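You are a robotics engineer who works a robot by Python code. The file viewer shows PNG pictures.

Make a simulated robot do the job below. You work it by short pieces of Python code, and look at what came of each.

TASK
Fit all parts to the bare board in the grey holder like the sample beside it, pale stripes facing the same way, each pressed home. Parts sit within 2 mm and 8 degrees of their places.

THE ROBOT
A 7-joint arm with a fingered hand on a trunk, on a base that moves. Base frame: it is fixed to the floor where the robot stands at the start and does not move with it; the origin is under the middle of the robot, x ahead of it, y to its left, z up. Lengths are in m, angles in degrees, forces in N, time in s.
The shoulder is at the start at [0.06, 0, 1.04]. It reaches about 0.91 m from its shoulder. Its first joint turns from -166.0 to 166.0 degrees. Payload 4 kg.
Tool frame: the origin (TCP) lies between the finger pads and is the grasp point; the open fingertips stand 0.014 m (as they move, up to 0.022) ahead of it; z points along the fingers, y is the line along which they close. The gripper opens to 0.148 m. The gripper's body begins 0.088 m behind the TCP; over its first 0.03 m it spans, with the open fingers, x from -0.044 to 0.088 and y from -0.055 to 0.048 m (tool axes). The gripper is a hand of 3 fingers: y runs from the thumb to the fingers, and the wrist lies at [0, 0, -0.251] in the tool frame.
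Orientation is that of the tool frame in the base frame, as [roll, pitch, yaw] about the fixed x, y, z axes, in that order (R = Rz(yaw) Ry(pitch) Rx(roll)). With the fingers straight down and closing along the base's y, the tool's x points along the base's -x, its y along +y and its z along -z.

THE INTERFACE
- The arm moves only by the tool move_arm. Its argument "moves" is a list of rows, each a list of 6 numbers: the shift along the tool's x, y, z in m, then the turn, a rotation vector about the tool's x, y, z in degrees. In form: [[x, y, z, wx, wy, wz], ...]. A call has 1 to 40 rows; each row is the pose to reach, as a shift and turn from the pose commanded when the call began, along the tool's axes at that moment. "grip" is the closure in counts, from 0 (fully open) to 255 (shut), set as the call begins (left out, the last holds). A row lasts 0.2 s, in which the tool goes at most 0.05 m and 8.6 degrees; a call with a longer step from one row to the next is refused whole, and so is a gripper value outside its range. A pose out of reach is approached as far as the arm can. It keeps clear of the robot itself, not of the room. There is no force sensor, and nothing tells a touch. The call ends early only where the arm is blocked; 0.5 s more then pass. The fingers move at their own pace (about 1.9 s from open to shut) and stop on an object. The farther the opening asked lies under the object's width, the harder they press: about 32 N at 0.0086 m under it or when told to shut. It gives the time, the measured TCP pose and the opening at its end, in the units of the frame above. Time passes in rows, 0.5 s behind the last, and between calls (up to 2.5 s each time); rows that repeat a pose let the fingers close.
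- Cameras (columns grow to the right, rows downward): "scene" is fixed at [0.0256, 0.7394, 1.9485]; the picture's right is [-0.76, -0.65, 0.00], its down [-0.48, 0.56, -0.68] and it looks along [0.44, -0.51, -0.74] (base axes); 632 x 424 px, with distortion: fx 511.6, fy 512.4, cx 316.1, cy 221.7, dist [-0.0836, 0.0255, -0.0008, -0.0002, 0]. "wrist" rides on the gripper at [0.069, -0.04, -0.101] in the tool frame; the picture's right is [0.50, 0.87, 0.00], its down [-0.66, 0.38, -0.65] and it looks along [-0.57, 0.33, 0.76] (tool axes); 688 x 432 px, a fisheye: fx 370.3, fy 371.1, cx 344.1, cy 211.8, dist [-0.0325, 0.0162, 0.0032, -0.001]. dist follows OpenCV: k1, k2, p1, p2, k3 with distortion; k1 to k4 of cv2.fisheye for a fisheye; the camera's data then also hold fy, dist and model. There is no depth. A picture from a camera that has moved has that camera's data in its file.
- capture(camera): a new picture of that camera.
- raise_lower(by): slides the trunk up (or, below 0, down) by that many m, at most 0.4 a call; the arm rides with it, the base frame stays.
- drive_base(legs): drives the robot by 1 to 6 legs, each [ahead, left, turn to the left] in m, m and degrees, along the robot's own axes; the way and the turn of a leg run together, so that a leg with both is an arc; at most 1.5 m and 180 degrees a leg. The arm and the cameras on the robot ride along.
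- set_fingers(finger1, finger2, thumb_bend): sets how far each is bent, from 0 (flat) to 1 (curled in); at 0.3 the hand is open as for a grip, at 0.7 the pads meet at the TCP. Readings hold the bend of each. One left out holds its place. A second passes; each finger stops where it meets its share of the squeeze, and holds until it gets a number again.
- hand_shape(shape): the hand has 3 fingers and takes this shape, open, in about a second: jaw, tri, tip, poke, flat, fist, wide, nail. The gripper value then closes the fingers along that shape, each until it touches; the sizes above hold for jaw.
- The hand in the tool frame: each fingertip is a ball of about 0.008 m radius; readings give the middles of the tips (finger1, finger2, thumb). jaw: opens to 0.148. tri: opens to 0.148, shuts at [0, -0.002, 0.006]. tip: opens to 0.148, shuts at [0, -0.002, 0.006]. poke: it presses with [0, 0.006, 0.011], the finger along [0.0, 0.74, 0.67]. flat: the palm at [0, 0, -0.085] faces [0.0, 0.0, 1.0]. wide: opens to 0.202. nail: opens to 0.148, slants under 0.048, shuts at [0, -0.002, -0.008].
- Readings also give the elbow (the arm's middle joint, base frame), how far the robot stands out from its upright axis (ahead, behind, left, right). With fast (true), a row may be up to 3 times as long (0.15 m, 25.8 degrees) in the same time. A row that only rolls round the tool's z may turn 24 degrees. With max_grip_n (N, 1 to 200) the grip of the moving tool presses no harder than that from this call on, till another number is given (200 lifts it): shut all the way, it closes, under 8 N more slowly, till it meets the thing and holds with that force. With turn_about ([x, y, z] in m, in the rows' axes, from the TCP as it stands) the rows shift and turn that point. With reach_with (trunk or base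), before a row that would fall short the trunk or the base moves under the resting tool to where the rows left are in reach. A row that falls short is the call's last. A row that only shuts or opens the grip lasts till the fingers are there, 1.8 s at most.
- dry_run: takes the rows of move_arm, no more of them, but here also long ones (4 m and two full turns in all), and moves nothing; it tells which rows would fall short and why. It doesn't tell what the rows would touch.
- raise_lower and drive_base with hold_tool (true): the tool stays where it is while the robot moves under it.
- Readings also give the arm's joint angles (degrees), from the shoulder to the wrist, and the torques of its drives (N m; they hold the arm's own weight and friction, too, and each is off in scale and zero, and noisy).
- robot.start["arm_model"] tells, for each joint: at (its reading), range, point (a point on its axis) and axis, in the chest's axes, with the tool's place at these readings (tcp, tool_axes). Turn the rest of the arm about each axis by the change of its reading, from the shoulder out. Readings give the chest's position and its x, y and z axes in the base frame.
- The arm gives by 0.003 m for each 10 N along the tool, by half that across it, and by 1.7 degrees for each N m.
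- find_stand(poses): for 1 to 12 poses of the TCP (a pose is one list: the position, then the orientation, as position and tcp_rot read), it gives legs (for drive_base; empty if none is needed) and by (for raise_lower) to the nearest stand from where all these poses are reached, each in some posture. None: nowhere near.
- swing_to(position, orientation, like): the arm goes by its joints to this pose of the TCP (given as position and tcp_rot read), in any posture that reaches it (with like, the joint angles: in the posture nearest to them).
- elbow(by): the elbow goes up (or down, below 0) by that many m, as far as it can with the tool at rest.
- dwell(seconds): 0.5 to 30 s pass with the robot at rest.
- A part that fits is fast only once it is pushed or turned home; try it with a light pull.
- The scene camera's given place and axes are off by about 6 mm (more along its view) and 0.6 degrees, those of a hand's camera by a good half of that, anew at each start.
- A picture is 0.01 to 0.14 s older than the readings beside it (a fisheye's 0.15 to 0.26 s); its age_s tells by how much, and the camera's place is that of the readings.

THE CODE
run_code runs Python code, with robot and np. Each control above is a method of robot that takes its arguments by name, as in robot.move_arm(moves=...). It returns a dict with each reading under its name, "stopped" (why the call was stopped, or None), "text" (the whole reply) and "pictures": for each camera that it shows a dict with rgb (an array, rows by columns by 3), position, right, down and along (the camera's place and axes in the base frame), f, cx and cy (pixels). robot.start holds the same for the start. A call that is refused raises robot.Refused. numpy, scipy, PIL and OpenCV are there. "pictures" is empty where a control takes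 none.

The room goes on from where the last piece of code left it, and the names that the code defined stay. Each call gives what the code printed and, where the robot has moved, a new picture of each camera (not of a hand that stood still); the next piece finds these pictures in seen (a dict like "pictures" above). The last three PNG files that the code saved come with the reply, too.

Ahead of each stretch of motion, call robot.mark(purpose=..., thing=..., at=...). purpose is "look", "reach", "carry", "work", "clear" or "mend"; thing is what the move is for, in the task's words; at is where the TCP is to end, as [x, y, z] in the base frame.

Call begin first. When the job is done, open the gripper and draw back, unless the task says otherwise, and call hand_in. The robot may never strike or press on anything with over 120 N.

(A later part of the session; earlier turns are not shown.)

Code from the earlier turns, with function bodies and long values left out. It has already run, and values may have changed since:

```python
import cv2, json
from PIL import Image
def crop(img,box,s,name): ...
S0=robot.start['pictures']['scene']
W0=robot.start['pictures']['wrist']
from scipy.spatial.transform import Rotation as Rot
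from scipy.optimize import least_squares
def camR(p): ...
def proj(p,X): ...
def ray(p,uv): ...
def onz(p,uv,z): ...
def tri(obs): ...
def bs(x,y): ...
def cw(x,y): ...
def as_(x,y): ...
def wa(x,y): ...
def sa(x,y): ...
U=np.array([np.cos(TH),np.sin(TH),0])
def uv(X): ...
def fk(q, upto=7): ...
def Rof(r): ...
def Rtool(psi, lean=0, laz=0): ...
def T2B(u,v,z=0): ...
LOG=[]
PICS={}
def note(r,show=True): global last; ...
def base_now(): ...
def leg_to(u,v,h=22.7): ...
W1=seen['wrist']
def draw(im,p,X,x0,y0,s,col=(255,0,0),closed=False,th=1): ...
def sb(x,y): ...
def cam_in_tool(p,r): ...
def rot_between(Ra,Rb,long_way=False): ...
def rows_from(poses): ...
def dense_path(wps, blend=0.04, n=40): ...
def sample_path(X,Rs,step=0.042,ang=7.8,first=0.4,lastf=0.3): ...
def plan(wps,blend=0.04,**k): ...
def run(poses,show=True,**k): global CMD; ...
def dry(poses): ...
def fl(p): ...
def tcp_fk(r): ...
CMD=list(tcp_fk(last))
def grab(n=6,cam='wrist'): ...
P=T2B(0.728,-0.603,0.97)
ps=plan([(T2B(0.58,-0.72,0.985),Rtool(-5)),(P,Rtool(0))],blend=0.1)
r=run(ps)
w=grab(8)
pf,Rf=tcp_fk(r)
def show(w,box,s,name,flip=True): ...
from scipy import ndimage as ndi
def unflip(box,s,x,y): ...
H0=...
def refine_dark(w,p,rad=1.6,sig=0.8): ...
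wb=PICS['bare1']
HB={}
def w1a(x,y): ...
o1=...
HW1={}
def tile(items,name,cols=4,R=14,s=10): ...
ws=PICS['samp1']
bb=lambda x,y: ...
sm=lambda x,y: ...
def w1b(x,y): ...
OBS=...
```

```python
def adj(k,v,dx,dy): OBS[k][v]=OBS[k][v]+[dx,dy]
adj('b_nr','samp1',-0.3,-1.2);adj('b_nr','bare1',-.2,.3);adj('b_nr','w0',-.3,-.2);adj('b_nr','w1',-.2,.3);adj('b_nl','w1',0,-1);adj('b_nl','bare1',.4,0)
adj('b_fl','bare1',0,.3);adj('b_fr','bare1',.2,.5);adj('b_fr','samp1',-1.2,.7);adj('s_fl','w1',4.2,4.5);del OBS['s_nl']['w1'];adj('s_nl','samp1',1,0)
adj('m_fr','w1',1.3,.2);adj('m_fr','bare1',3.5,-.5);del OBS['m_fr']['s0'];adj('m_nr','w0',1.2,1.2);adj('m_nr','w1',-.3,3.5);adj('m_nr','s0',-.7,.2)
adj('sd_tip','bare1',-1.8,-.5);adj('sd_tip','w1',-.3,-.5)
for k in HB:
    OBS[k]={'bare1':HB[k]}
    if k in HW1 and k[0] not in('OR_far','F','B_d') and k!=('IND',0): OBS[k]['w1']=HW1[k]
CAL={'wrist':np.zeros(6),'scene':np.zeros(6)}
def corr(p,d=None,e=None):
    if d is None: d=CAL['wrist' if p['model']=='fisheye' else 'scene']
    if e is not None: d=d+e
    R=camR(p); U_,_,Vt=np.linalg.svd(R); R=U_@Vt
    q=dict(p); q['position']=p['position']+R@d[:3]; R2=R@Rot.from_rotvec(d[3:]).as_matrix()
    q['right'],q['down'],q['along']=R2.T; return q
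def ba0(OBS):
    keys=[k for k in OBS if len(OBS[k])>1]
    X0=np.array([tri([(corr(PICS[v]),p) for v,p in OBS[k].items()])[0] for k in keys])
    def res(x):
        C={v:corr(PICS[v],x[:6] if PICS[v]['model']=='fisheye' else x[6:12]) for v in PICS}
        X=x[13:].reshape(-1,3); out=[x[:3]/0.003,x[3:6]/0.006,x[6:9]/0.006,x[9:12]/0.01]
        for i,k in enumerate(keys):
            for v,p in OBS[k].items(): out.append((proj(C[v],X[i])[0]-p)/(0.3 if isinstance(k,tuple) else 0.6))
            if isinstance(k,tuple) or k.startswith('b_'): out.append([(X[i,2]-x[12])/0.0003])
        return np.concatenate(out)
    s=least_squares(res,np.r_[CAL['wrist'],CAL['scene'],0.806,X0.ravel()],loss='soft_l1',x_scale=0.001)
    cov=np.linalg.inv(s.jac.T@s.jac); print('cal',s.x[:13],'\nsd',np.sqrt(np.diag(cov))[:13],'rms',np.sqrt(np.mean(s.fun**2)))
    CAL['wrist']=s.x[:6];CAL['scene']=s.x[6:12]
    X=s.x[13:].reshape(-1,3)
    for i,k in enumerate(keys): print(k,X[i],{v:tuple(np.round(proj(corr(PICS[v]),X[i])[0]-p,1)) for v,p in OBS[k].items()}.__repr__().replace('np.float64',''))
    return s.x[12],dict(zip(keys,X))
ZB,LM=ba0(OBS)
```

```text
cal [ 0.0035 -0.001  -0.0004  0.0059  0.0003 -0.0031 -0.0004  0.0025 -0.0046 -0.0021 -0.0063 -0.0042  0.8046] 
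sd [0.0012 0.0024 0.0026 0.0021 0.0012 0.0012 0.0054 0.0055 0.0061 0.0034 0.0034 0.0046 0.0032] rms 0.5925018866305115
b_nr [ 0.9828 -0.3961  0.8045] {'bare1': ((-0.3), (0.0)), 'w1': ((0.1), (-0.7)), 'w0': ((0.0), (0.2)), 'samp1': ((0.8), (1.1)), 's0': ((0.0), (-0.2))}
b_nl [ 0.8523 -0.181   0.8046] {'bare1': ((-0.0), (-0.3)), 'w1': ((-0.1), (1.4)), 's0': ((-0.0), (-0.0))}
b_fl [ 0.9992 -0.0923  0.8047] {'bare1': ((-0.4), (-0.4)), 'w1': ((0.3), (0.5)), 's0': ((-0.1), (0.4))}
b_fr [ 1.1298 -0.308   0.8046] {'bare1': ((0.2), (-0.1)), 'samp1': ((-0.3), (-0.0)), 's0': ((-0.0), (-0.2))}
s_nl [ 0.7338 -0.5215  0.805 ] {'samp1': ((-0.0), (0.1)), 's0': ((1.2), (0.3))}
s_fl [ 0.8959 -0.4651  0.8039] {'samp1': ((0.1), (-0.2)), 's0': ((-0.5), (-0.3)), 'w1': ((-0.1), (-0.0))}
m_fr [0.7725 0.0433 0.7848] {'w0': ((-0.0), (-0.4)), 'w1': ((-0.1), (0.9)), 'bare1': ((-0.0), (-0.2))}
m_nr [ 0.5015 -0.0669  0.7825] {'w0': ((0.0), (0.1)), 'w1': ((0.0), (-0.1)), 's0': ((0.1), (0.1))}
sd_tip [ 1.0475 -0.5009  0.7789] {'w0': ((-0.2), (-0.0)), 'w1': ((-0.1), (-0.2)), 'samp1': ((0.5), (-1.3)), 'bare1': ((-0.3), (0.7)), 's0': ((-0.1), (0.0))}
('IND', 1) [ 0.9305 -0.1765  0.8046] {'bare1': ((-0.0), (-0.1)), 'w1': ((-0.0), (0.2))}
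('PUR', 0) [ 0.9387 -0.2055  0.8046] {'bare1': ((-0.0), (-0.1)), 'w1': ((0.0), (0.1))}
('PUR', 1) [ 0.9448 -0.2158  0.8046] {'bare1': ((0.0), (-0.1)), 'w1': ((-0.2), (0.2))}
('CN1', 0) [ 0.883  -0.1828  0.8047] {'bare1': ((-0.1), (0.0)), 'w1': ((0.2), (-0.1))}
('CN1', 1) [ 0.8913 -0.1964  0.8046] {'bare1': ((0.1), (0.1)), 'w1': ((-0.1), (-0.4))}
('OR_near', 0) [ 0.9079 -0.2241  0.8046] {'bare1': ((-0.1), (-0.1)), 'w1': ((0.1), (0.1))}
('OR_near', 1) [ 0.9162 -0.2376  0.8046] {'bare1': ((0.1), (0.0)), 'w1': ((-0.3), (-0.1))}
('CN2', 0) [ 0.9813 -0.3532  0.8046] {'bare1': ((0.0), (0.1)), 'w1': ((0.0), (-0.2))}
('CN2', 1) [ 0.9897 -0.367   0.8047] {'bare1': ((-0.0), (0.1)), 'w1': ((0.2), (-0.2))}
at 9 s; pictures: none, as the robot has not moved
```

```python
cb=corr(PICS['bare1'])
HW={k:onz(cb,p,ZB)[0] for k,p in HB.items()}
ds=[HW[k,0]-HW[k,1] for k in H0 if k[0] not in 'KBG' or k=='BLUE']
d=np.sum(ds,0); BH=np.degrees(np.arctan2(d[1],d[0]))-90; print('heading',BH)
BO=np.mean([LM[k] for k in('b_nr','b_nl','b_fl','b_fr')],0);BO[2]=ZB
def Rz(a): return Rot.from_euler('z',a,degrees=True).as_matrix()
def toB(X): return (np.atleast_2d(X)-BO)@Rz(BH)
def frB(X): return np.atleast_2d(X)@Rz(BH).T+BO
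print(BO,toB([LM[k] for k in('b_nr','b_nl','b_fl','b_fr')]))
for k in H0:
    a,b=toB([HW[k,0],HW[k,1]]); c=(a+b)/2; dd=a-b
    print(f'{k:8s} c {c[0]*1e3:7.1f} {c[1]*1e3:7.1f}  d {dd[0]*1e3:6.1f} {dd[1]*1e3:6.1f}   uv',uv(frB(c))[0][:2])
def rect(w,O,hd,xr,yr,z,mm=5,cam=None):
    # top view, far side up; mm = px per mm
    c=cam or corr(w); xs=np.arange(xr[1],xr[0],-0.001/mm); ys=np.arange(yr[1],yr[0],-0.001/mm)
    Y,X=np.meshgrid(ys,xs); P=np.c_[X.ravel(),Y.ravel(),np.zeros(X.size)]@Rz(hd).T+[O[0],O[1],z]
    q=proj(c,P).astype(np.float32)
    return cv2.remap(w['rgb'],q[:,0].reshape(X.shape),q[:,1].reshape(X.shape),cv2.INTER_CUBIC)
Image.fromarray(rect(PICS['bare1'],BO,BH,(-.1,.1),(-.14,.14),ZB)).save('a.png')
cs=corr(ws); sc=onz(cs,[sm(293,910)+[1,0],sm(415,346),sm(1265,364),sm(1390,918)],ZB); print(sc)
SO=sc.mean(0); d=(sc[0]-sc[3])+(sc[1]-sc[2]); SH=np.degrees(np.arctan2(d[1],d[0]))-90; print(SO,SH,(sc-SO)@Rz(SH))
Image.fromarray(rect(ws,SO,SH,(-.1,.14),(-.14,.14),ZB)).save('b.png')
```

```text
heading 31.460262046879137
[ 0.991  -0.2444  0.8046] [[-0.0862 -0.1251 -0.0001]
 [-0.0853  0.1264 -0.    ]
 [ 0.0863  0.1255  0.0001]
 [ 0.0851 -0.1267  0.    ]]
F        c    62.5    98.1  d   -0.3   20.1   uv [ 0.8668 -0.5014]
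K_far    c    55.3    51.8  d   10.2   -0.2   uv [ 0.8667 -0.5483]
HS_a     c    61.8    -0.1  d    0.3   28.2   uv [ 0.881  -0.5986]
HS_b     c    61.8   -62.7  d   -0.1   27.8   uv [ 0.8906 -0.6604]
G_far    c    57.6  -109.1  d    5.9   -0.1   uv [ 0.8935 -0.7069]
OR_far   c    24.3   100.5  d   -0.1   15.9   uv [ 0.8287 -0.5048]
K_near   c    13.9    53.2  d   10.3   -0.3   uv [ 0.8256 -0.5532]
YEL      c    15.8     0.1  d   -0.1   24.2   uv [ 0.8355 -0.6053]
B_a      c    23.6   -50.3  d    7.6    0.0   uv [ 0.8509 -0.654 ]
B_b      c    25.3   -87.5  d    7.2    0.0   uv [ 0.8583 -0.6905]
IND      c   -16.1    98.7  d    0.1   18.3   uv [ 0.7891 -0.5128]
PUR      c   -24.4    54.4  d    0.2   12.0   uv [ 0.7876 -0.5578]
BLUE     c   -36.4     4.4  d   -0.2   14.2   uv [ 0.7833 -0.6091]
B_c      c   -14.8   -47.0  d    7.6   -0.1   uv [ 0.8125 -0.6566]
B_d      c    -8.8  -104.4  d    7.7   -0.1   uv [ 0.8271 -0.7124]
G_mid    c   -30.9   -75.0  d    6.4   -0.0   uv [ 0.8008 -0.6867]
CN1      c   -60.1   100.9  d    0.1   16.1   uv [ 0.7452 -0.5173]
OR_near  c   -60.3    52.7  d    0.1   16.0   uv [ 0.7523 -0.565 ]
G_near   c   -56.8   -33.7  d    6.1    0.0   uv [ 0.769  -0.6498]
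CN2      c   -65.2   -95.8  d   -0.0   16.1   uv [ 0.7702 -0.7125]
[[ 0.7337 -0.5213  0.8046]
 [ 0.8956 -0.4656  0.8046]
 [ 0.9787 -0.7053  0.8046]
 [ 0.8149 -0.7592  0.8046]]
[ 0.8557 -0.6128  0.8046] 18.976179259547763 [[-0.0856  0.1262  0.    ]
 [ 0.0856  0.1263  0.    ]
 [ 0.0862 -0.1274  0.    ]
 [-0.0862 -0.1251  0.    ]]
at 9 s; pictures: a.png, b.png
```

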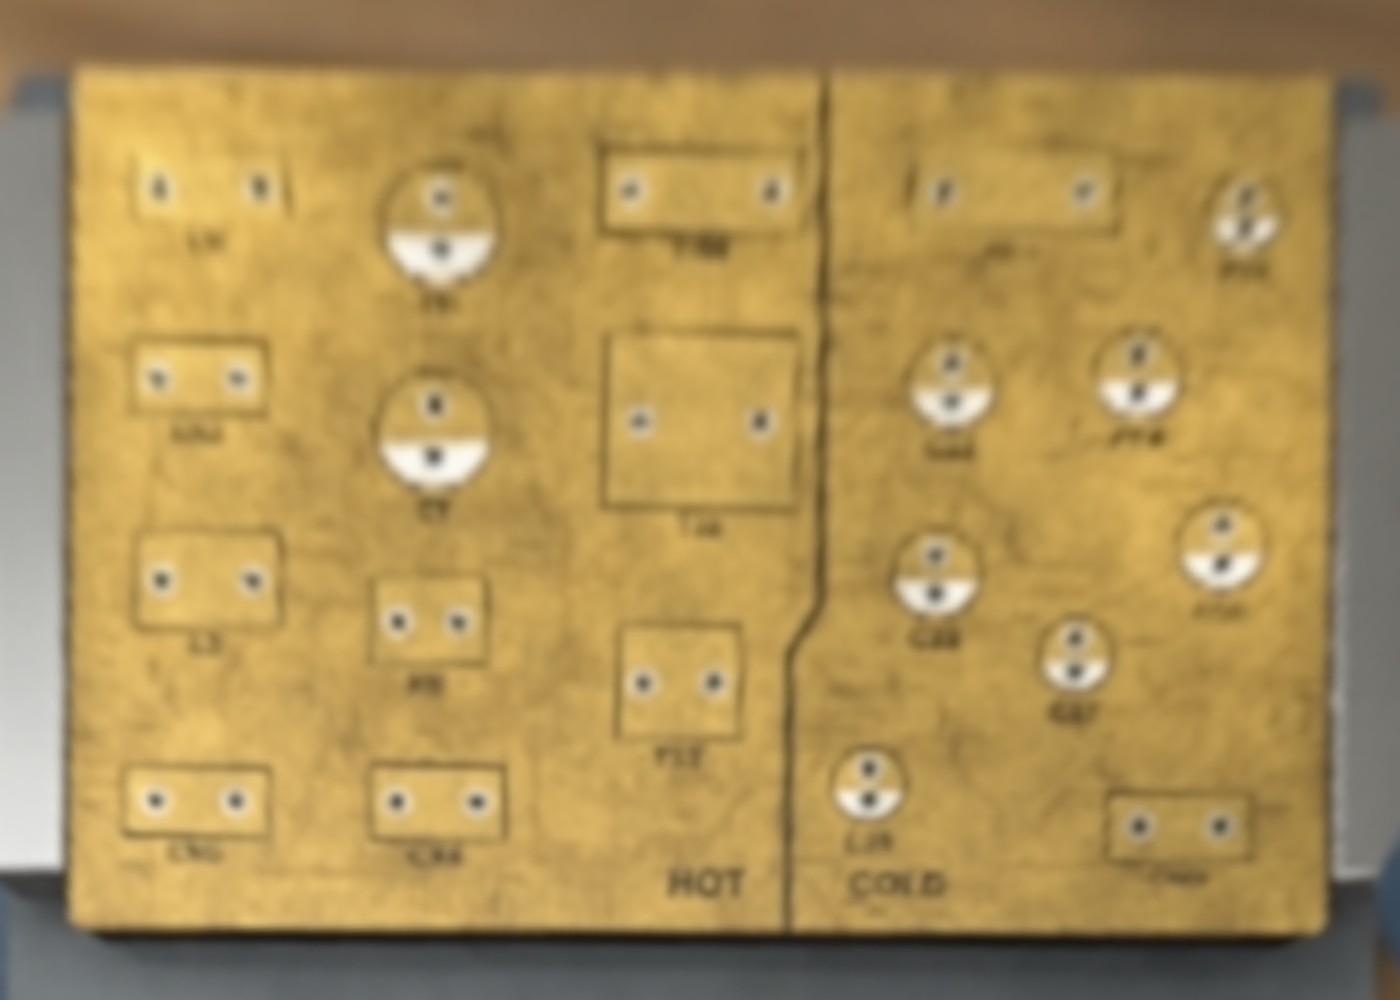

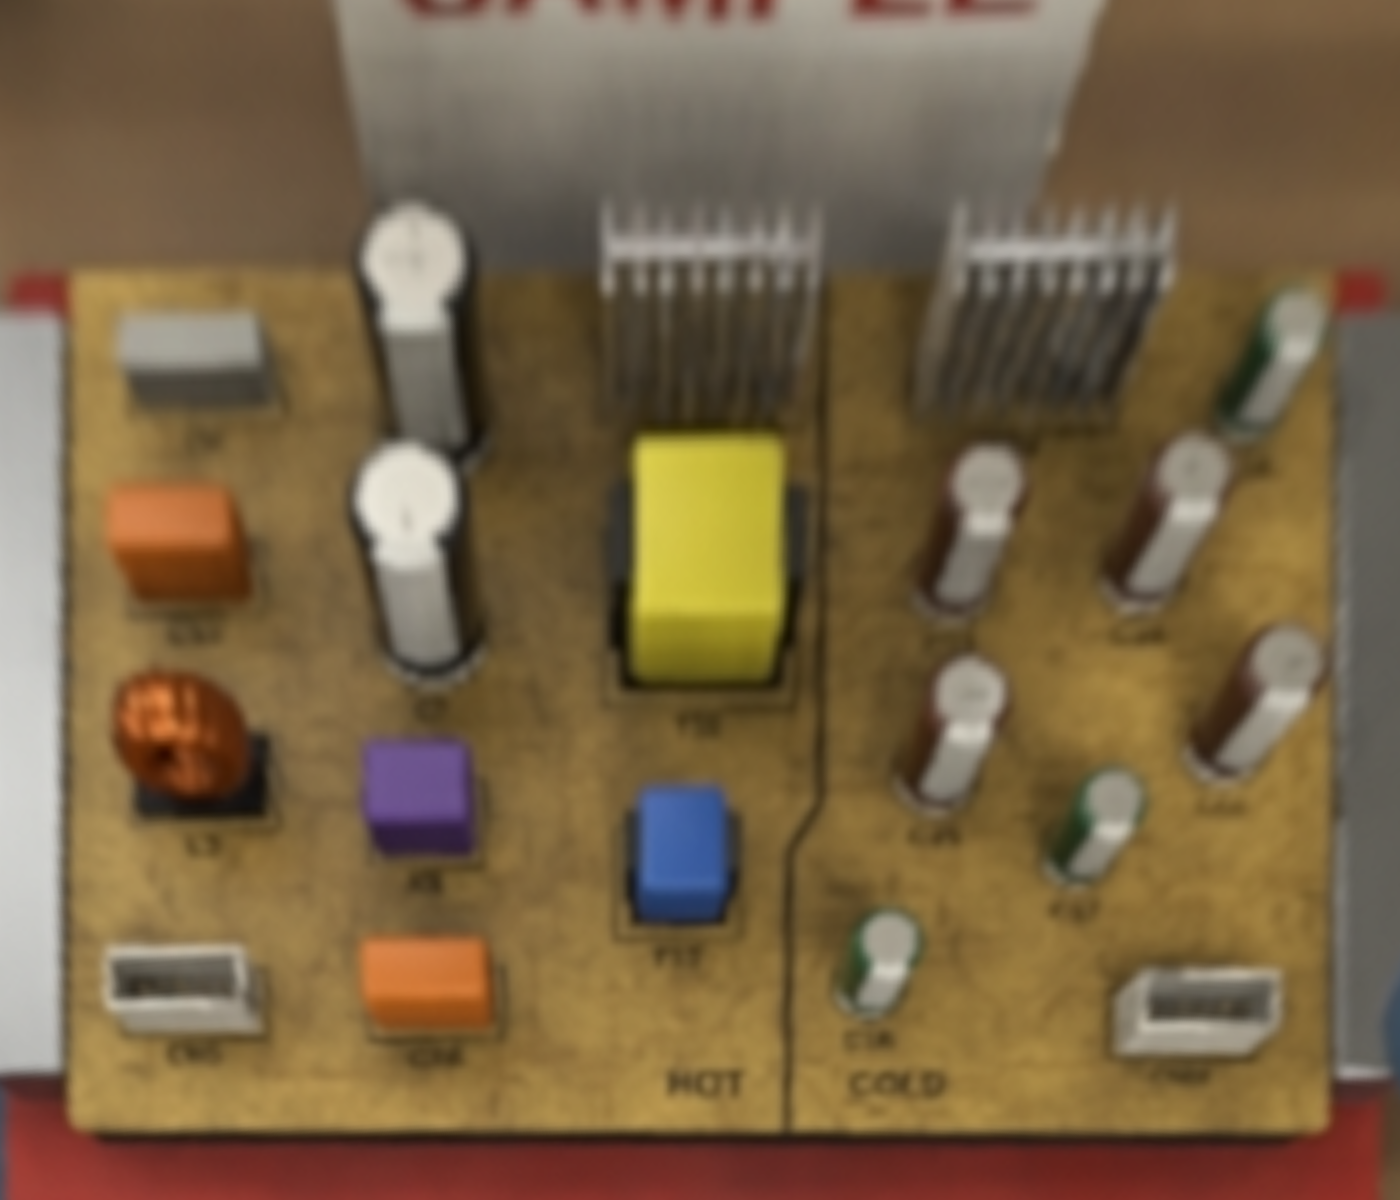

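```python
SC=1/1.006
LAY={}
for k in H0:
    a,b=toB([HW[k,0],HW[k,1]]); LAY[k]=((a+b)/2)[:2]
camS=(cs['position']-SO)@Rz(SH); print(camS)
def rs(px,py): return np.array([0.14-py/5000,0.14-px/5000])
tops={'K_far':(414,256),'K_near':(407,494),'G_far':(1296,313),'B_a':(988,480),'B_b':(1194,467),'B_c':(970,692),'B_d':(1286,660),'G_mid':(1113,797),'G_near':(889,940),'F':(187,339),'OR_far':(169,514),'OR_near':(425,968),'PUR':(416,777),'BLUE':(682,838),'YEL':(710,524),'HS_a':(713,248),'HS_b':(1065,250),'CN1':(177,978),'CN2':(1212,998)}
for k,p in tops.items():
    t=rs(*p); c=LAY[k]; d=t-camS[:2]; f=(c-camS[:2])@d/(d@d); h=camS[2]*(1-f); print(k,'h %.1f'%(h*1e3),'res',((camS[:2]+f*d-c)*1e3).round(1),'f %.3f'%f)
show(ws,(290,70,480,250),8,'a.png')
show(ws,(160,70,350,250),8,'b.png')
```

```text
[-0.1666  0.0211  0.2708]
K_far h 35.6 res [-0.1  0.7] f 0.868
K_near h 35.7 res [-0.1  0.5] f 0.868
G_far h 21.3 res [0.5 0.9] f 0.921
B_a h 26.1 res [0.1 0.3] f 0.903
B_b h 26.7 res [0.3 0.6] f 0.901
B_c h 26.2 res [0.1 0.3] f 0.903
B_d h 25.7 res [0.3 0.3] f 0.905
G_mid h 20.8 res [0.2 0.3] f 0.923
G_near h 19.8 res [0.1 0.2] f 0.927
F h 11.4 res [-0.4  1. ] f 0.958
OR_far h 17.3 res [-0.1  0.2] f 0.936
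OR_near h 16.2 res [-0.1  0.3] f 0.940
PUR h 16.2 res [-0.1  0.2] f 0.940
BLUE h 17.1 res [0.  0.3] f 0.937
YEL h 26.0 res [0.  0.1] f 0.904
HS_a h 30.1 res [0.  0.1] f 0.889
HS_b h 29.7 res [-0. -0.] f 0.890
CN1 h 11.3 res [-0.1  0.2] f 0.958
CN2 h 14.2 res [-0.1 -0.1] f 0.947
at 9 s; pictures: a.png, b.png
```

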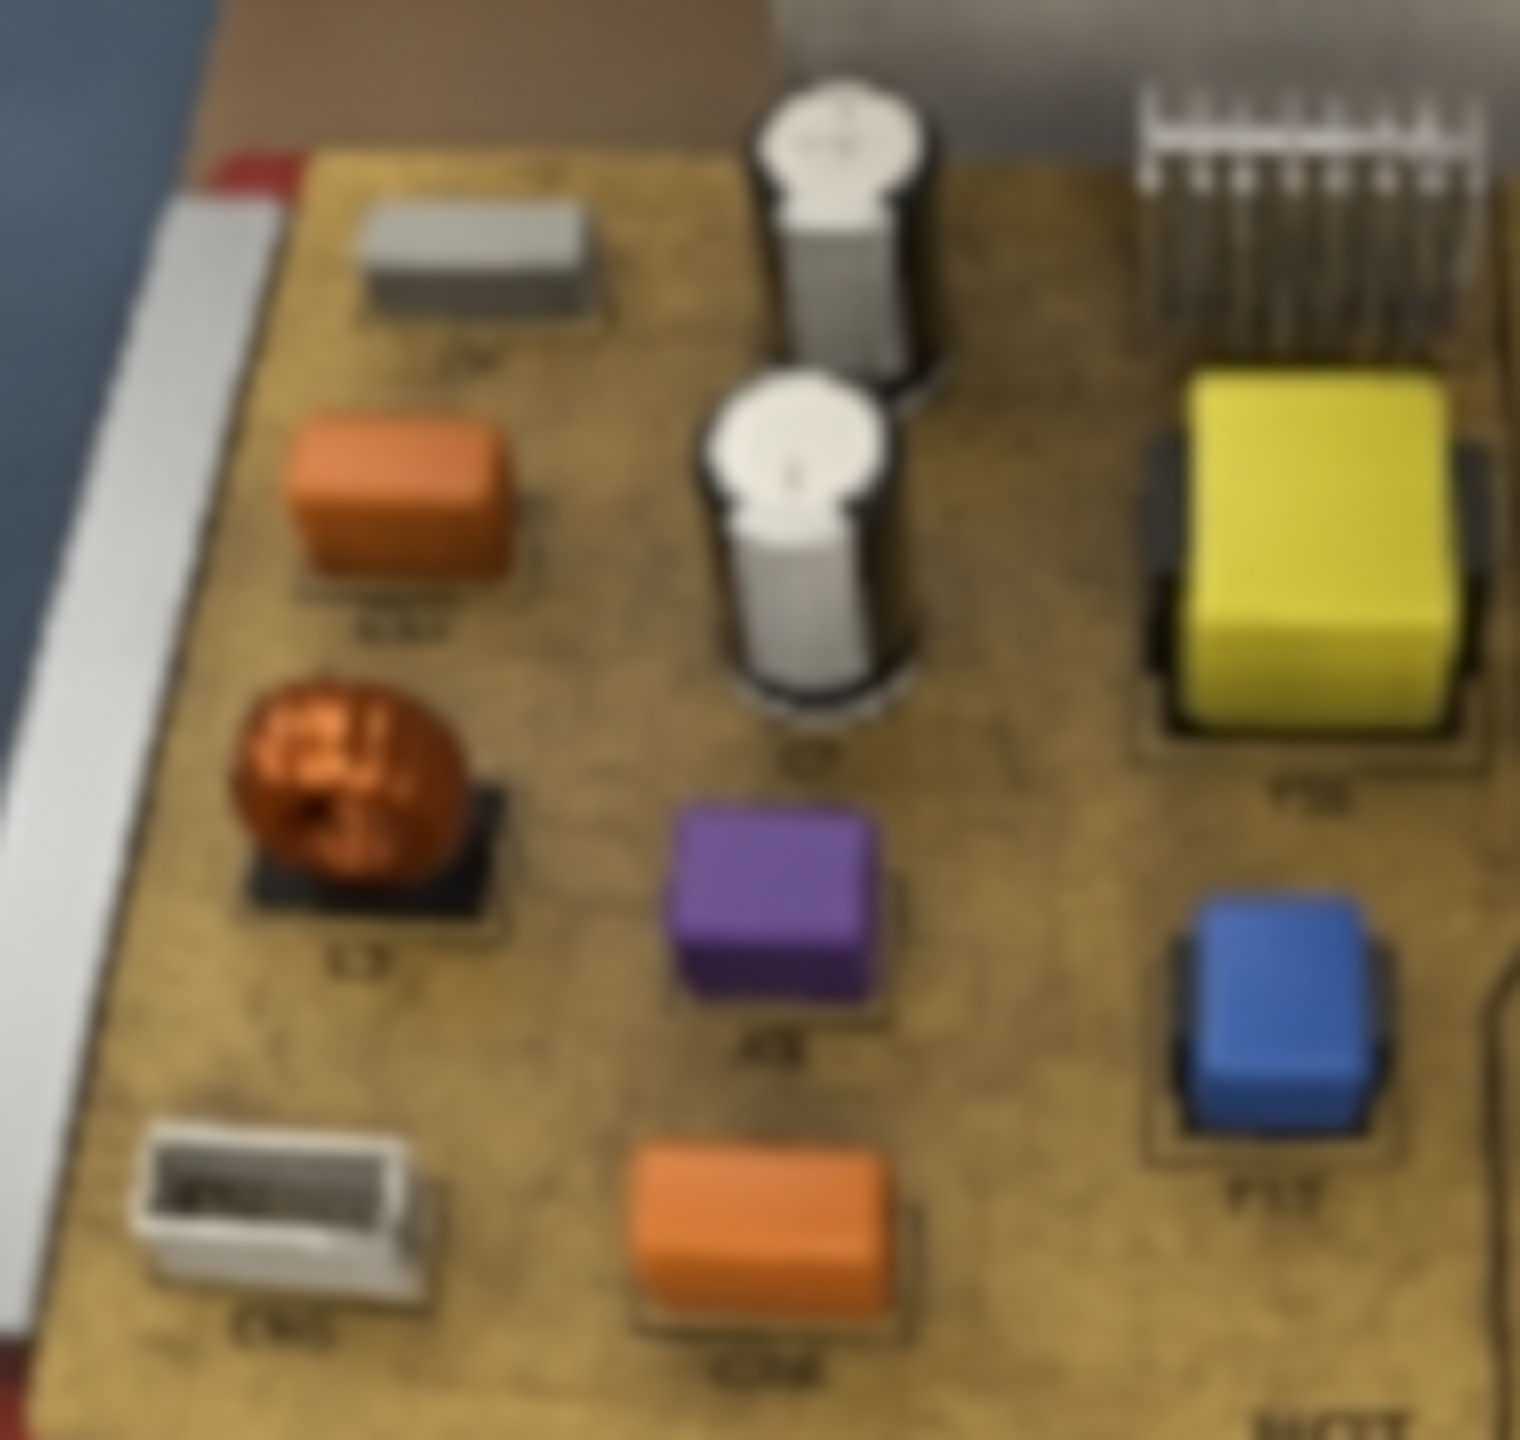

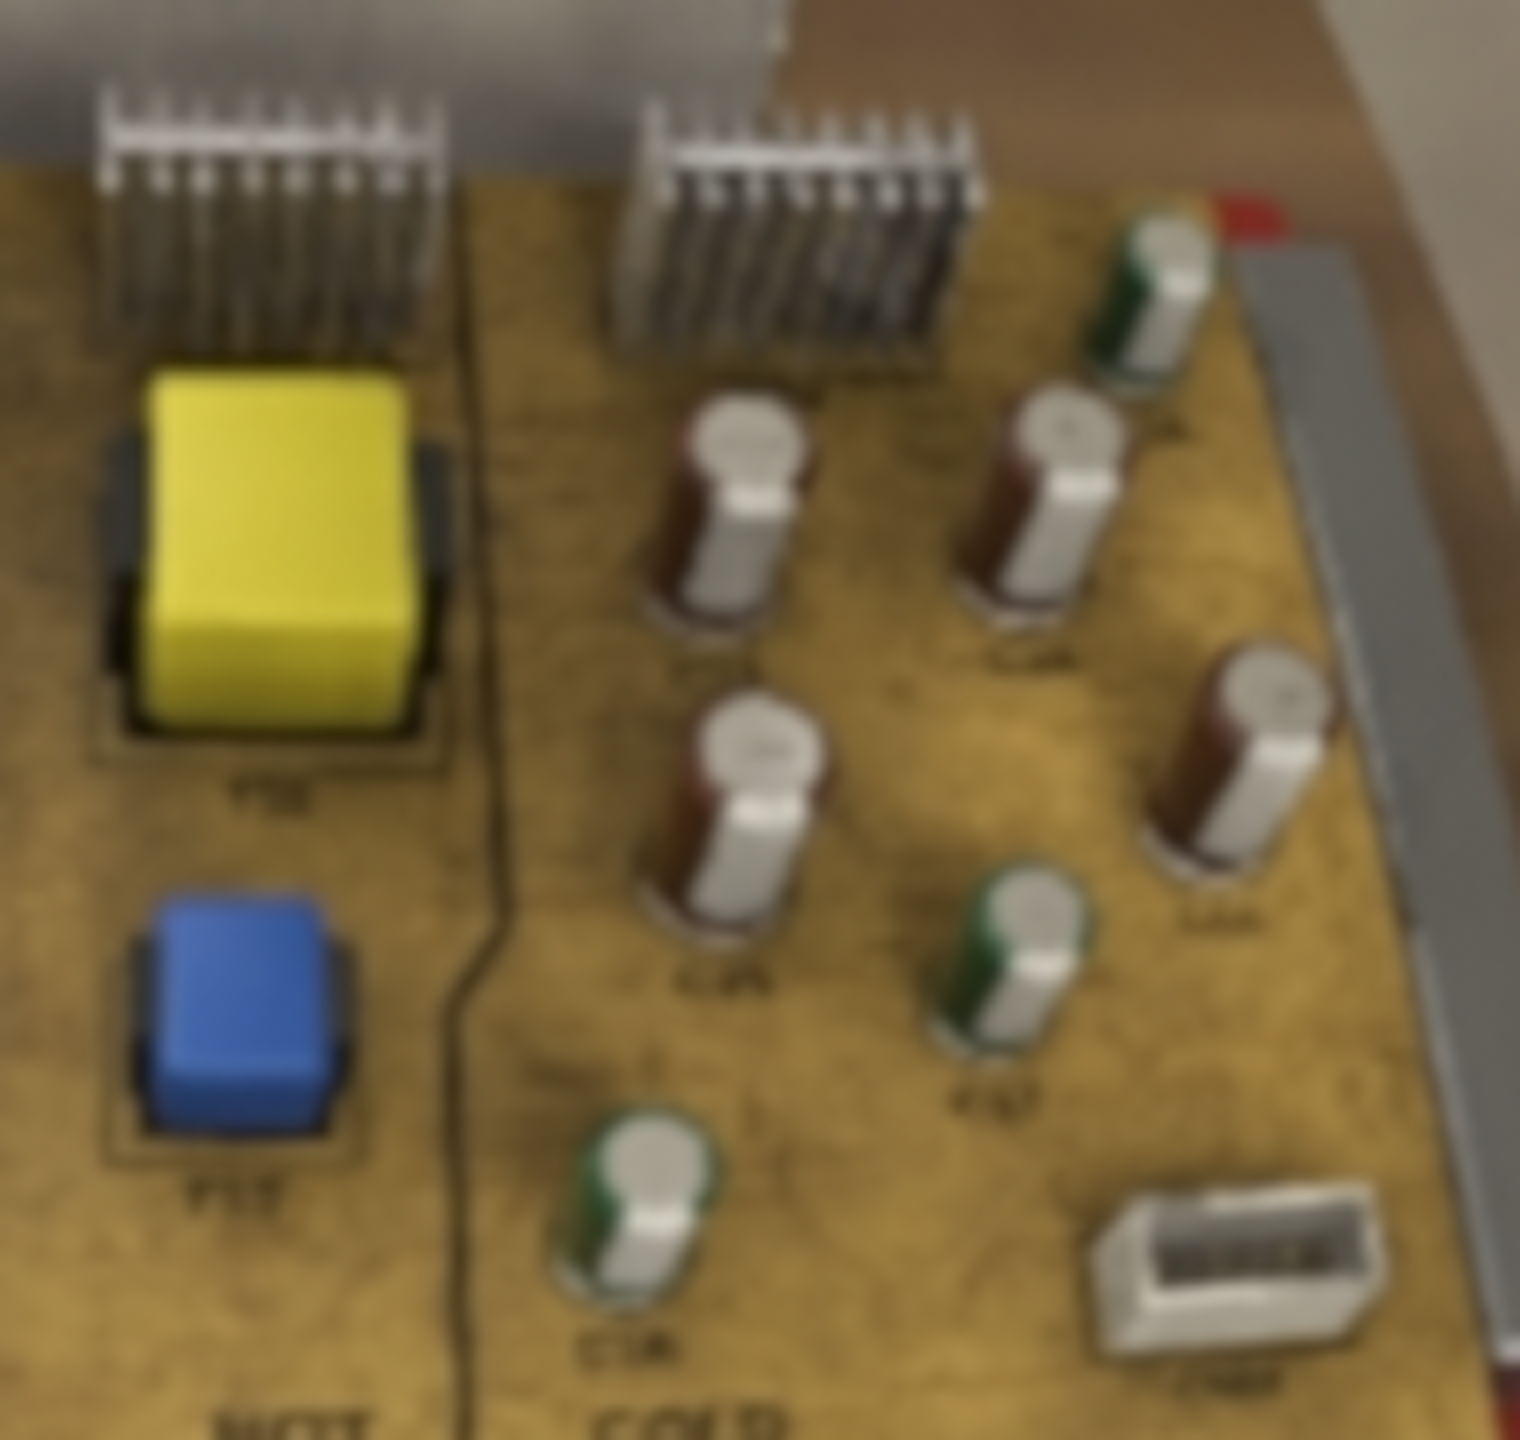

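```python
cS=corr(S0); cW0=corr(W0)
def in_robot(c,x,y,h):
    q=dict(c); R=Rz(h); q['position']=R.T@(c['position']-[x,y,0])
    for k in('right','down','along'): q[k]=R.T@c[k]
    return q
A=in_robot(cS,-0.0003,-0.0003,0); B=in_robot(cS,0.2528,-0.3395,22.95)
for p in ((288,237),(220,350),(223,488)): print(tri([(A,sa(295,718)),(B,sb(*p))]))
print('edge',uv(onz(cW0,[[170,64],[230,65],[300,67],[400,77],[480,96]],0.776)))
def onu(c,px,u):
    r=ray(c,px); t=(u-c['position']@U)/(r@U); return c['position']+r*t[:,None]
for n,px in (('mid',[[200,15.5],[300,15],[400,28],[490,50]]),('low',[[320,0],[400,8],[452,19]])):
    for u in (0.41,0.42,0.44): print(n,u,uv(onu(cW0,px,u))[:,1:].ravel())
print('frame',[uv(onz(cS,[sa(712,118),sa(712,340),sa(998,428),sa(905,405)],z)) for z in (0.08,0.12)])
show(W0,(380,0,620,140),6,'a.png',False)
sg=grab(4,'scene');PICS['s2']=sg
show(sg,(80,290,440,424),4,'b.png',False)
```

```text
(array([0.2218, 0.1801, 0.6755]), [array([-2.2, -4.7]), array([3.2, 3.1])])
(array([0.2723, 0.0025, 0.2538]), [array([-0.1, -0.1]), array([0.1, 0.1])])
(array([ 0.2808, -0.0902, -0.0567]), [array([ 1.4, 13.4]), array([ -5.2, -10.8])])
edge [[ 0.4174 -0.3591  0.776 ]
 [ 0.4174 -0.2777  0.776 ]
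 [ 0.4143 -0.1916  0.776 ]
 [ 0.4112 -0.0716  0.776 ]
 [ 0.4161  0.0361  0.776 ]]
mid 0.41 [-0.4234  0.4902 -0.2278  0.4498 -0.0267  0.4535  0.1636  0.4779]
mid 0.42 [-0.4427  0.4388 -0.2329  0.3955 -0.0173  0.3994  0.1869  0.4256]
mid 0.44 [-0.4813  0.3359 -0.2432  0.2867  0.0016  0.2912  0.2334  0.3209]
low 0.41 [-0.2035  0.192   0.0196  0.1265  0.1752  0.1304]
low 0.42 [-0.2069  0.1189  0.0324  0.0487  0.1993  0.0529]
low 0.44 [-0.2136 -0.0272  0.058  -0.1069  0.2475 -0.1021]
frame [array([[-0.0778, -1.0611,  0.08  ],
       [-0.1014, -0.7401,  0.08  ],
       [-0.4069, -0.7194,  0.08  ],
       [-0.3091, -0.7188,  0.08  ]]), array([[-0.0695, -1.0239,  0.12  ],
       [-0.0927, -0.7098,  0.12  ],
       [-0.3916, -0.6895,  0.12  ],
       [-0.2959, -0.6889,  0.12  ]])]
at 9 s; pictures: a.png, b.png
```

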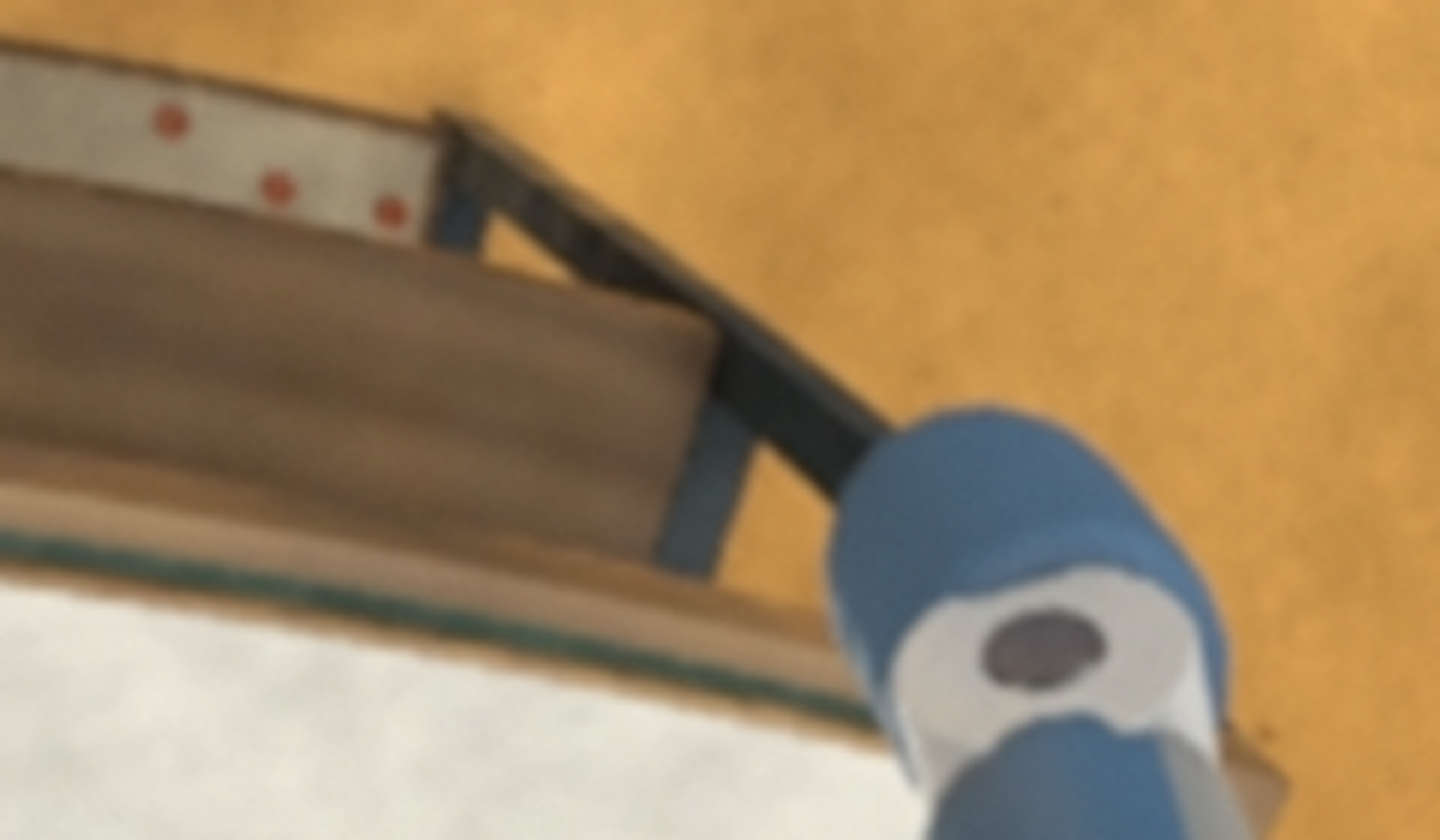

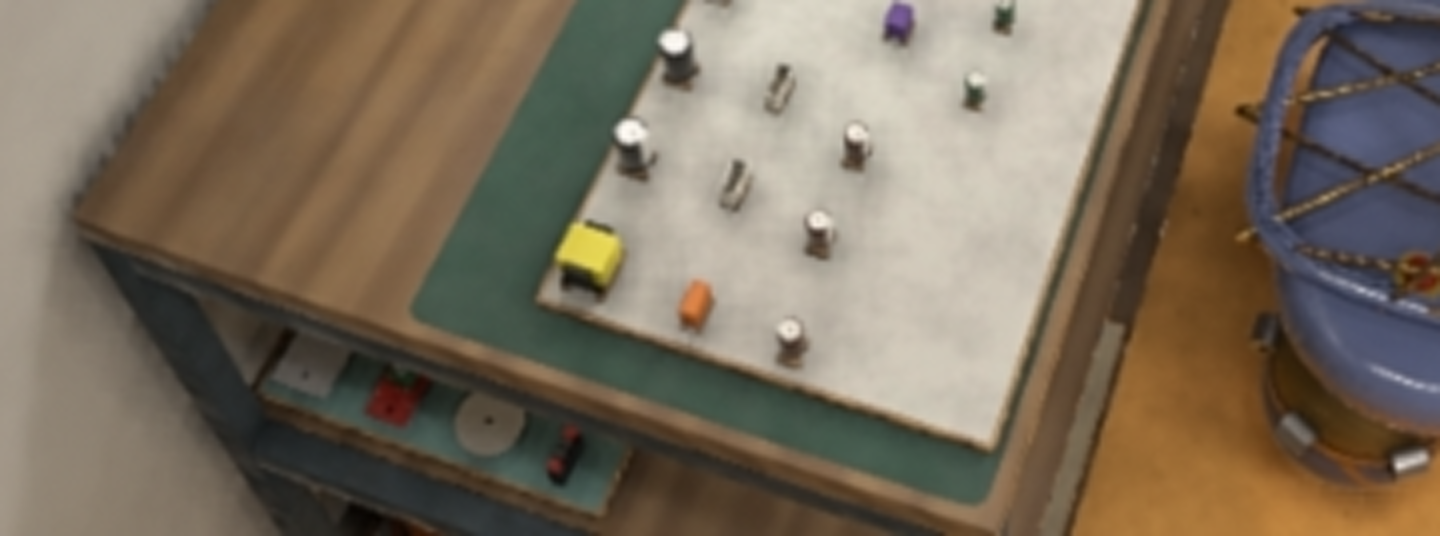

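```python
DIM={'K':('c',0.020,0.020,0.035),'B':('c',0.0145,0.0145,0.026),'G':('c',0.012,0.012,0.020),'F':('b',0.010,0.026,0.011),'OR':('b',0.012,0.024,0.016),'PUR':('b',0.014,0.020,0.016),'BLUE':('b',0.020,0.022,0.017),'YEL':('b',0.032,0.036,0.026),'HS':('b',0.014,0.036,0.030),'CN':('b',0.011,0.026,0.012),'IND':('b',0.016,0.026,0.024)}
TYP={'hs1':'HS','hs2':'HS','blue':'BLUE','K1':'K','K2':'K','yel':'YEL','con1':'F','ind':'IND','con2':'CN','con3':'CN','or2':'OR','or1':'OR','B1':'B','pur':'PUR','B2':'B','B3':'B','B4':'B','G1':'G','G2':'G','G3':'G'}
cW1=corr(W1)
t0={'G1':(245,152),'G2':(575,180),'G3':(770,203),'or1':(212,305),'B1':(427,338),'pur':(622,337),'B2':(900,370),'B3':(1060,390),'con1':(203,428),'hs1':(153,577),'hs2':(373,602),'blue':(572,588),'K1':(750,635),'K2':(910,638),'yel':(1075,622),'or2':(1145,490),'con2':(772,468),'con3':(952,483),'ind':(408,465)}
t1={'G1':(824,222),'G2':(1128,424),'or1':(604,405),'B1':(850,560),'pur':(1014,638),'con1':(420,578),'hs1':(213,783),'hs2':(497,905),'blue':(705,948),'K1':(887,1070)}
for k in t1:
    X,e=tri([(cW0,cw(*t0[k])),(cW1,w1b(*t1[k]))]); print(k,X,uv(X)[0],'bottom z %.4f'%(X[2]-DIM[TYP[k]][3]),e)
```

```text
G1 [0.5559 0.0244 0.8097] [ 0.5222 -0.192   0.8097] bottom z 0.7897 [array([-0.1, -0.3]), array([-0. ,  0.3])]
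G2 [0.5133 0.1192 0.8094] [ 0.5195 -0.0882  0.8094] bottom z 0.7894 [array([-0.1, -0.4]), array([-0. ,  0.4])]
or1 [0.6192 0.0411 0.806 ] [ 0.5871 -0.201   0.806 ] bottom z 0.7900 [array([-0.1, -0.4]), array([-0. ,  0.4])]
B1 [0.5885 0.1083 0.8156] [ 0.5847 -0.1272  0.8156] bottom z 0.7896 [array([-0. , -0.2]), array([-0. ,  0.2])]
pur [0.5622 0.1707 0.8044] [ 0.5845 -0.0595  0.8044] bottom z 0.7884 [array([-0. , -0.2]), array([-0. ,  0.2])]
con1 [0.6797 0.0635 0.7997] [ 0.6515 -0.2037  0.7997] bottom z 0.7887 [array([0., 0.]), array([ 0., -0.])]
hs1 [0.7464 0.073  0.8192] [ 0.7167 -0.2207  0.8192] bottom z 0.7892 [array([0. , 0.2]), array([ 0. , -0.2])]
hs2 [0.7112 0.153  0.8218] [ 0.7151 -0.1333  0.8218] bottom z 0.7918 [array([0., 0.]), array([ 0., -0.])]
blue [0.6795 0.2263 0.8054] [ 0.7143 -0.0534  0.8054] bottom z 0.7884 [array([-0.1, -0.4]), array([-0. ,  0.4])]
K1 [0.6518 0.294  0.8236] [0.7147 0.0197 0.8236] bottom z 0.7886 [array([-0.1, -0.4]), array([-0. ,  0.4])]
at 9 s; pictures: none, as the robot has not moved
```

```python
MAT={}
for k in t0:
    MAT[k]=onz(cW0,cw(*t0[k]),0.7892+DIM[TYP[k]][3])[0]
MAT['B4']=onz(cS,bs(437,812),0.815)[0]
for k,v in MAT.items(): print(k,uv(v)[0],end='; ')
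R=Rtool(22.7-90)
P=MAT['or1']+U*0.004; P[2]=0.862
ps=plan([(T2B(0.63,-0.30,0.91),Rtool(-52)),(P,R)],blend=0.1);dry(ps)
robot.mark(purpose='reach',thing='orange capacitor',at=fl([P[0],P[1],0.81]))
r=run(ps,grip=182)
print(r['fingertips'],r['bend'],r['joint torques'])
def snap(name,n=6):
    w=grab(n); w['cmd']=[CMD[0].copy(),CMD[1].copy()]; PICS[name]=w
    print(name,'cam in cmd frame',CMD[1].T@(w['position']-CMD[0])); return w
w=snap('or1_h')
show(w,(150,20,540,330),4,'a.png')
```

```text
G1 [ 0.5229 -0.1919  0.8092]; G2 [ 0.5203 -0.0879  0.8092]; G3 [ 0.5199 -0.0236  0.8092]; or1 [ 0.5884 -0.2009  0.8052]; B1 [ 0.5853 -0.1271  0.8152]; pur [ 0.5842 -0.0596  0.8052]; B2 [0.5778 0.0399 0.8152]; B3 [0.5789 0.1062 0.8152]; con1 [ 0.651  -0.2037  0.8002]; hs1 [ 0.7163 -0.2208  0.8192]; hs2 [ 0.7181 -0.1332  0.8192]; blue [ 0.7143 -0.0533  0.8062]; K1 [0.715  0.0199 0.8242]; K2 [0.7115 0.09   0.8242]; yel [0.7066 0.1716 0.8152]; or2 [0.6342 0.1758 0.8052]; con2 [0.643  0.0121 0.8012]; con3 [0.6428 0.0887 0.8012]; ind [ 0.647  -0.1269  0.8132]; B4 [0.5713 0.1824 0.815 ]; 13 every row is in reach
fingertips at the last pose, as now bent (base frame): [[0.634, 0.124, 0.856], [0.689, -0.007, 0.856], [0.548, 0.011, 0.856]]
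t 12.4 pos [0.623, 0.042, 0.8635] rot [-180.0, 0.2, 112.7] gap 0.0418 stopped None 
  q [-58.0, 41.3, -45.0, 99.1, 34.7, 54.6, -0.6] base [0.2495, -0.337, 22.8] chest [0.2524, -0.339, 1.0394]
[[0.0245, 0.0143, 0.0062], [-0.0255, 0.0143, 0.0053], [0.0001, -0.0292, 0.0055]] [0.59, 0.59, 0.59] [0.04, -15.1, -3.67, -4.77, -0.01, -0.01, -0.03]
or1_h cam in cmd frame [ 0.0675 -0.0408 -0.1005]
at 12 s; pictures: scene, wrist, a.png
```

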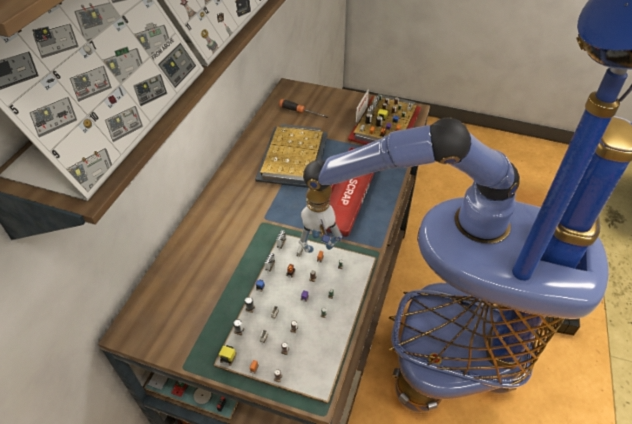

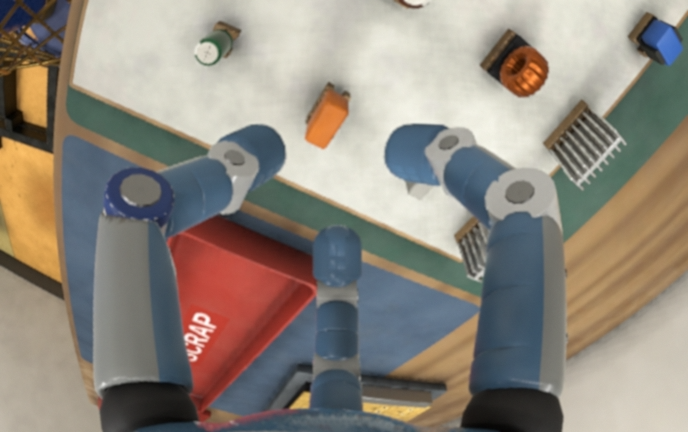

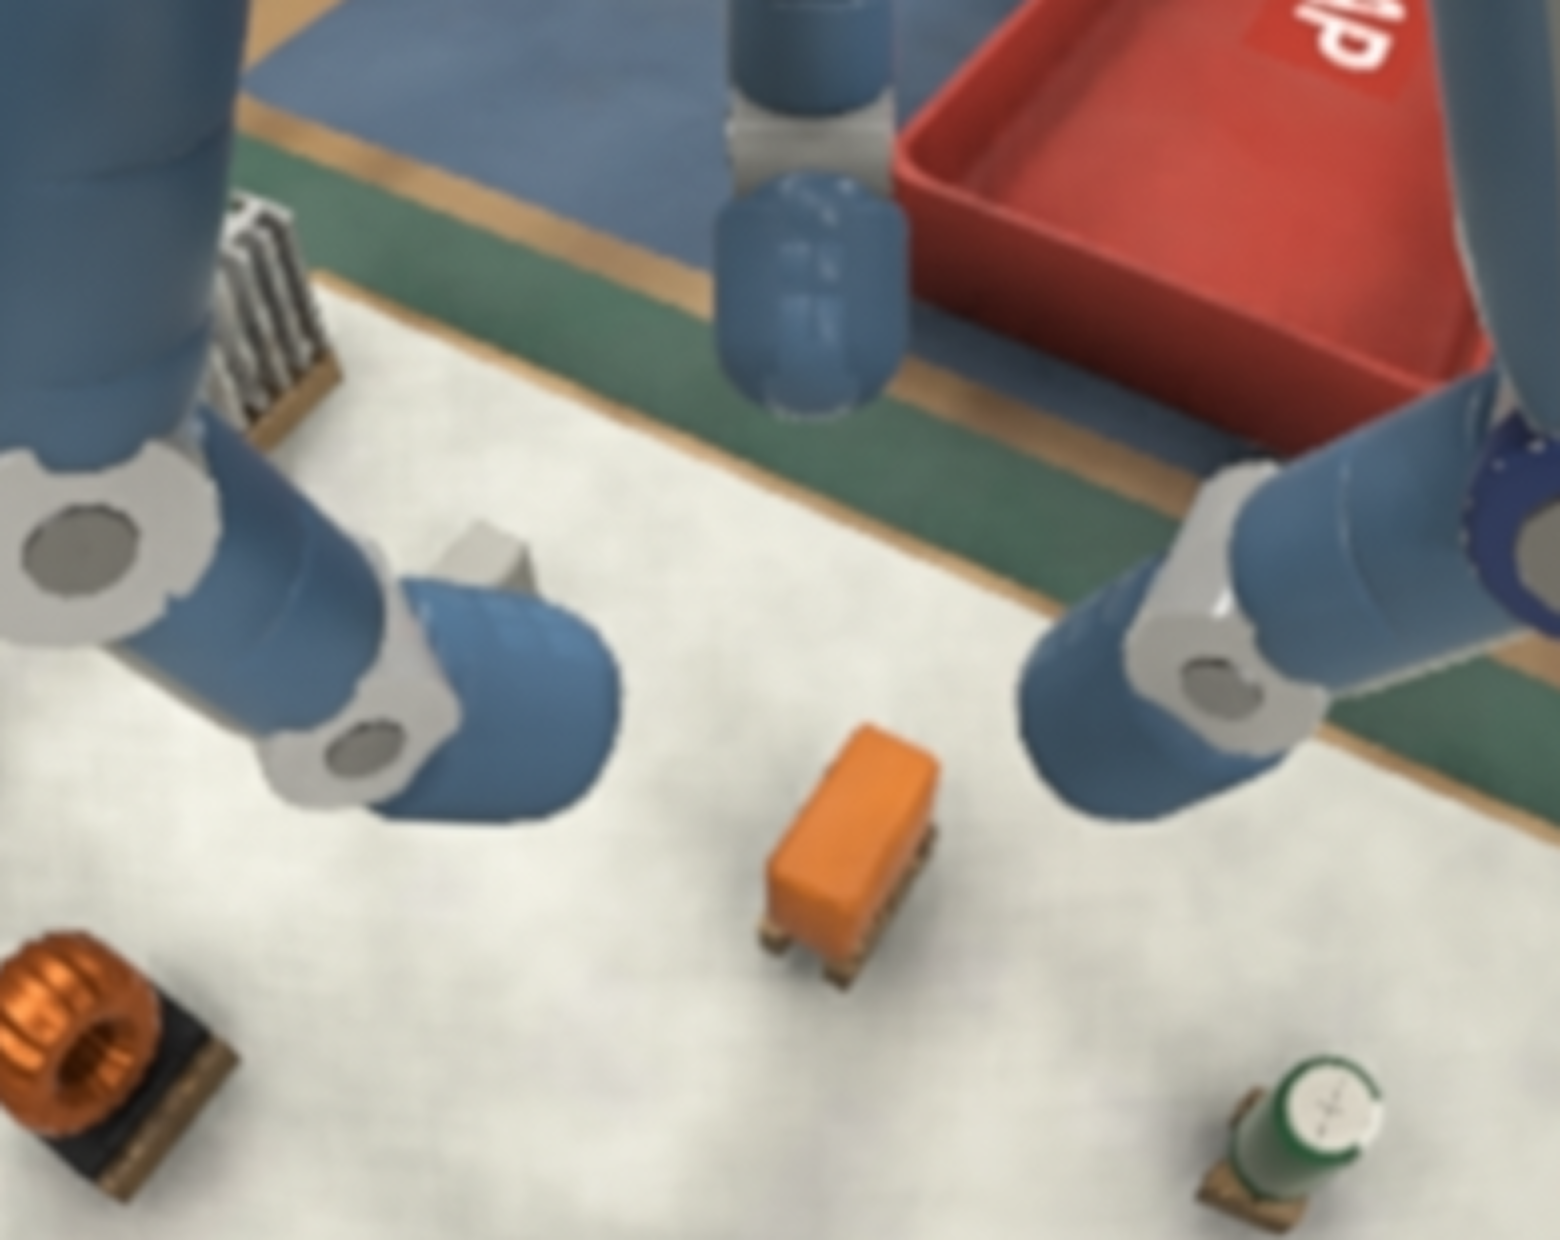

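```python
MOUNT_P=np.array([0.0685,-0.0403,-0.1007]); 
def tool_of(w):
    # tool pose from the camera's (uncorrected) pose and the nominal mount
    R=camR(w); U_,_,Vt=np.linalg.svd(R); R=U_@Vt; Rt=R@MOUNT_R.T; return w['position']-Rt@MOUNT_P,Rt
Ms=[]
for k in ('w0','w1','samp1','bare1','or1_h'):
    w=PICS[k]; r={'w0':robot.start,'w1':LOG[0]}.get(k) or w['read']; pf,Rf=tcp_fk(r); Ms.append(Rf.T@camR(w)); print(k,Rf.T@(w['position']-pf))
MOUNT_R=Rot.from_matrix(Ms).mean().as_matrix(); print(MOUNT_R,[np.degrees(Rot.from_matrix(MOUNT_R.T@M).as_rotvec()).round(2) for M in Ms])
def cam_tool(w):
    c=corr(w); p,R=tool_of(w); q=dict(c); q['position']=R.T@(c['position']-p)
    for k in('right','down','along'): q[k]=R.T@c[k]
    return q
w=PICS['or1_h']; ct=cam_tool(w); print(ct['position'])
def on_plane(c,px,n,d):
    r=ray(c,px); t=(d-c['position']@n)/(r@n); return c['position']+r*t[:,None]
for off in (0.006,0.008):
    print('thumb',on_plane(ct,[[234,158],[140,189]],np.array([1.,0,0]),off))
    X=on_plane(ct,[[449,143],[520,192]],np.array([0.5,-0.866,0]),off); print('f1',np.c_[X@[0.866,0.5,0],X[:,2]])
    print('thumb open',on_plane(ct,[[117,109],[99,187]],np.array([1.,0,0]),off))
def overlay(w,box,s,lines,name=None,cam=None,flip=True):
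    x0,y0,x1,y1=[int(b) for b in box]; x0=max(x0,0);y0=max(y0,0); im=cv2.resize(w['rgb'][y0:y1,x0:x1],None,fx=s,fy=s,interpolation=cv2.INTER_CUBIC); c=cam or corr(w)
    for X,col in lines: draw(im,c,X,x0,y0,s,col)
    im=np.ascontiguousarray(im[::-1,::-1]) if flip else im
    if name: Image.fromarray(im).save(name)
    return im
def ball(cam,c,r):
    d=c-cam['position'];D=np.linalg.norm(d);d=d/D; a=np.cross(d,[0.3,0.2,1]);a/=np.linalg.norm(a);b=np.cross(d,a); t=np.linspace(0,2*np.pi,50)[:,None]
    return c-d*r*r/D+r*np.sqrt(1-r*r/D/D)*(np.cos(t)*a+np.sin(t)*b)
tips=[0.029*np.array([np.cos(a),np.sin(a),0])+[0,0,0.006] for a in np.radians([30,150,270])]
overlay(w,(200,100,480,300),5,[(ball(ct,c,0.008),(255,0,0)) for c in tips],'a.png',ct)
```

```text
w0 [ 0.0688 -0.04   -0.1006]
w1 [ 0.0692 -0.0406 -0.0995]
samp1 [ 0.0688 -0.0415 -0.1011]
bare1 [ 0.0682 -0.0404 -0.1006]
or1_h [ 0.0679 -0.0405 -0.1011]
[[ 0.5001 -0.6553 -0.5661]
 [ 0.866   0.3784  0.3269]
 [-0.     -0.6537  0.7568]] [array([0.03, 0.02, 0.02]), array([ 0.01, -0.01, -0.08]), array([-0.08, -0.14,  0.  ]), array([ 0.01,  0.05, -0.04]), array([0.04, 0.07, 0.09])]
[ 0.0711 -0.0378 -0.1004]
thumb [[ 0.006  -0.0379 -0.01  ]
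 [ 0.006  -0.0566 -0.0372]]
f1 [[ 0.0433 -0.0055]
 [ 0.0545 -0.0368]]
thumb open [[ 0.006  -0.078  -0.0114]
 [ 0.006  -0.0658 -0.0422]]
thumb [[ 0.008  -0.0379 -0.0128]
 [ 0.008  -0.056  -0.0391]]
f1 [[ 0.0433 -0.0085]
 [ 0.0541 -0.0388]]
thumb open [[ 0.008  -0.0768 -0.0141]
 [ 0.008  -0.065  -0.044 ]]
at 12 s; pictures: a.png
```

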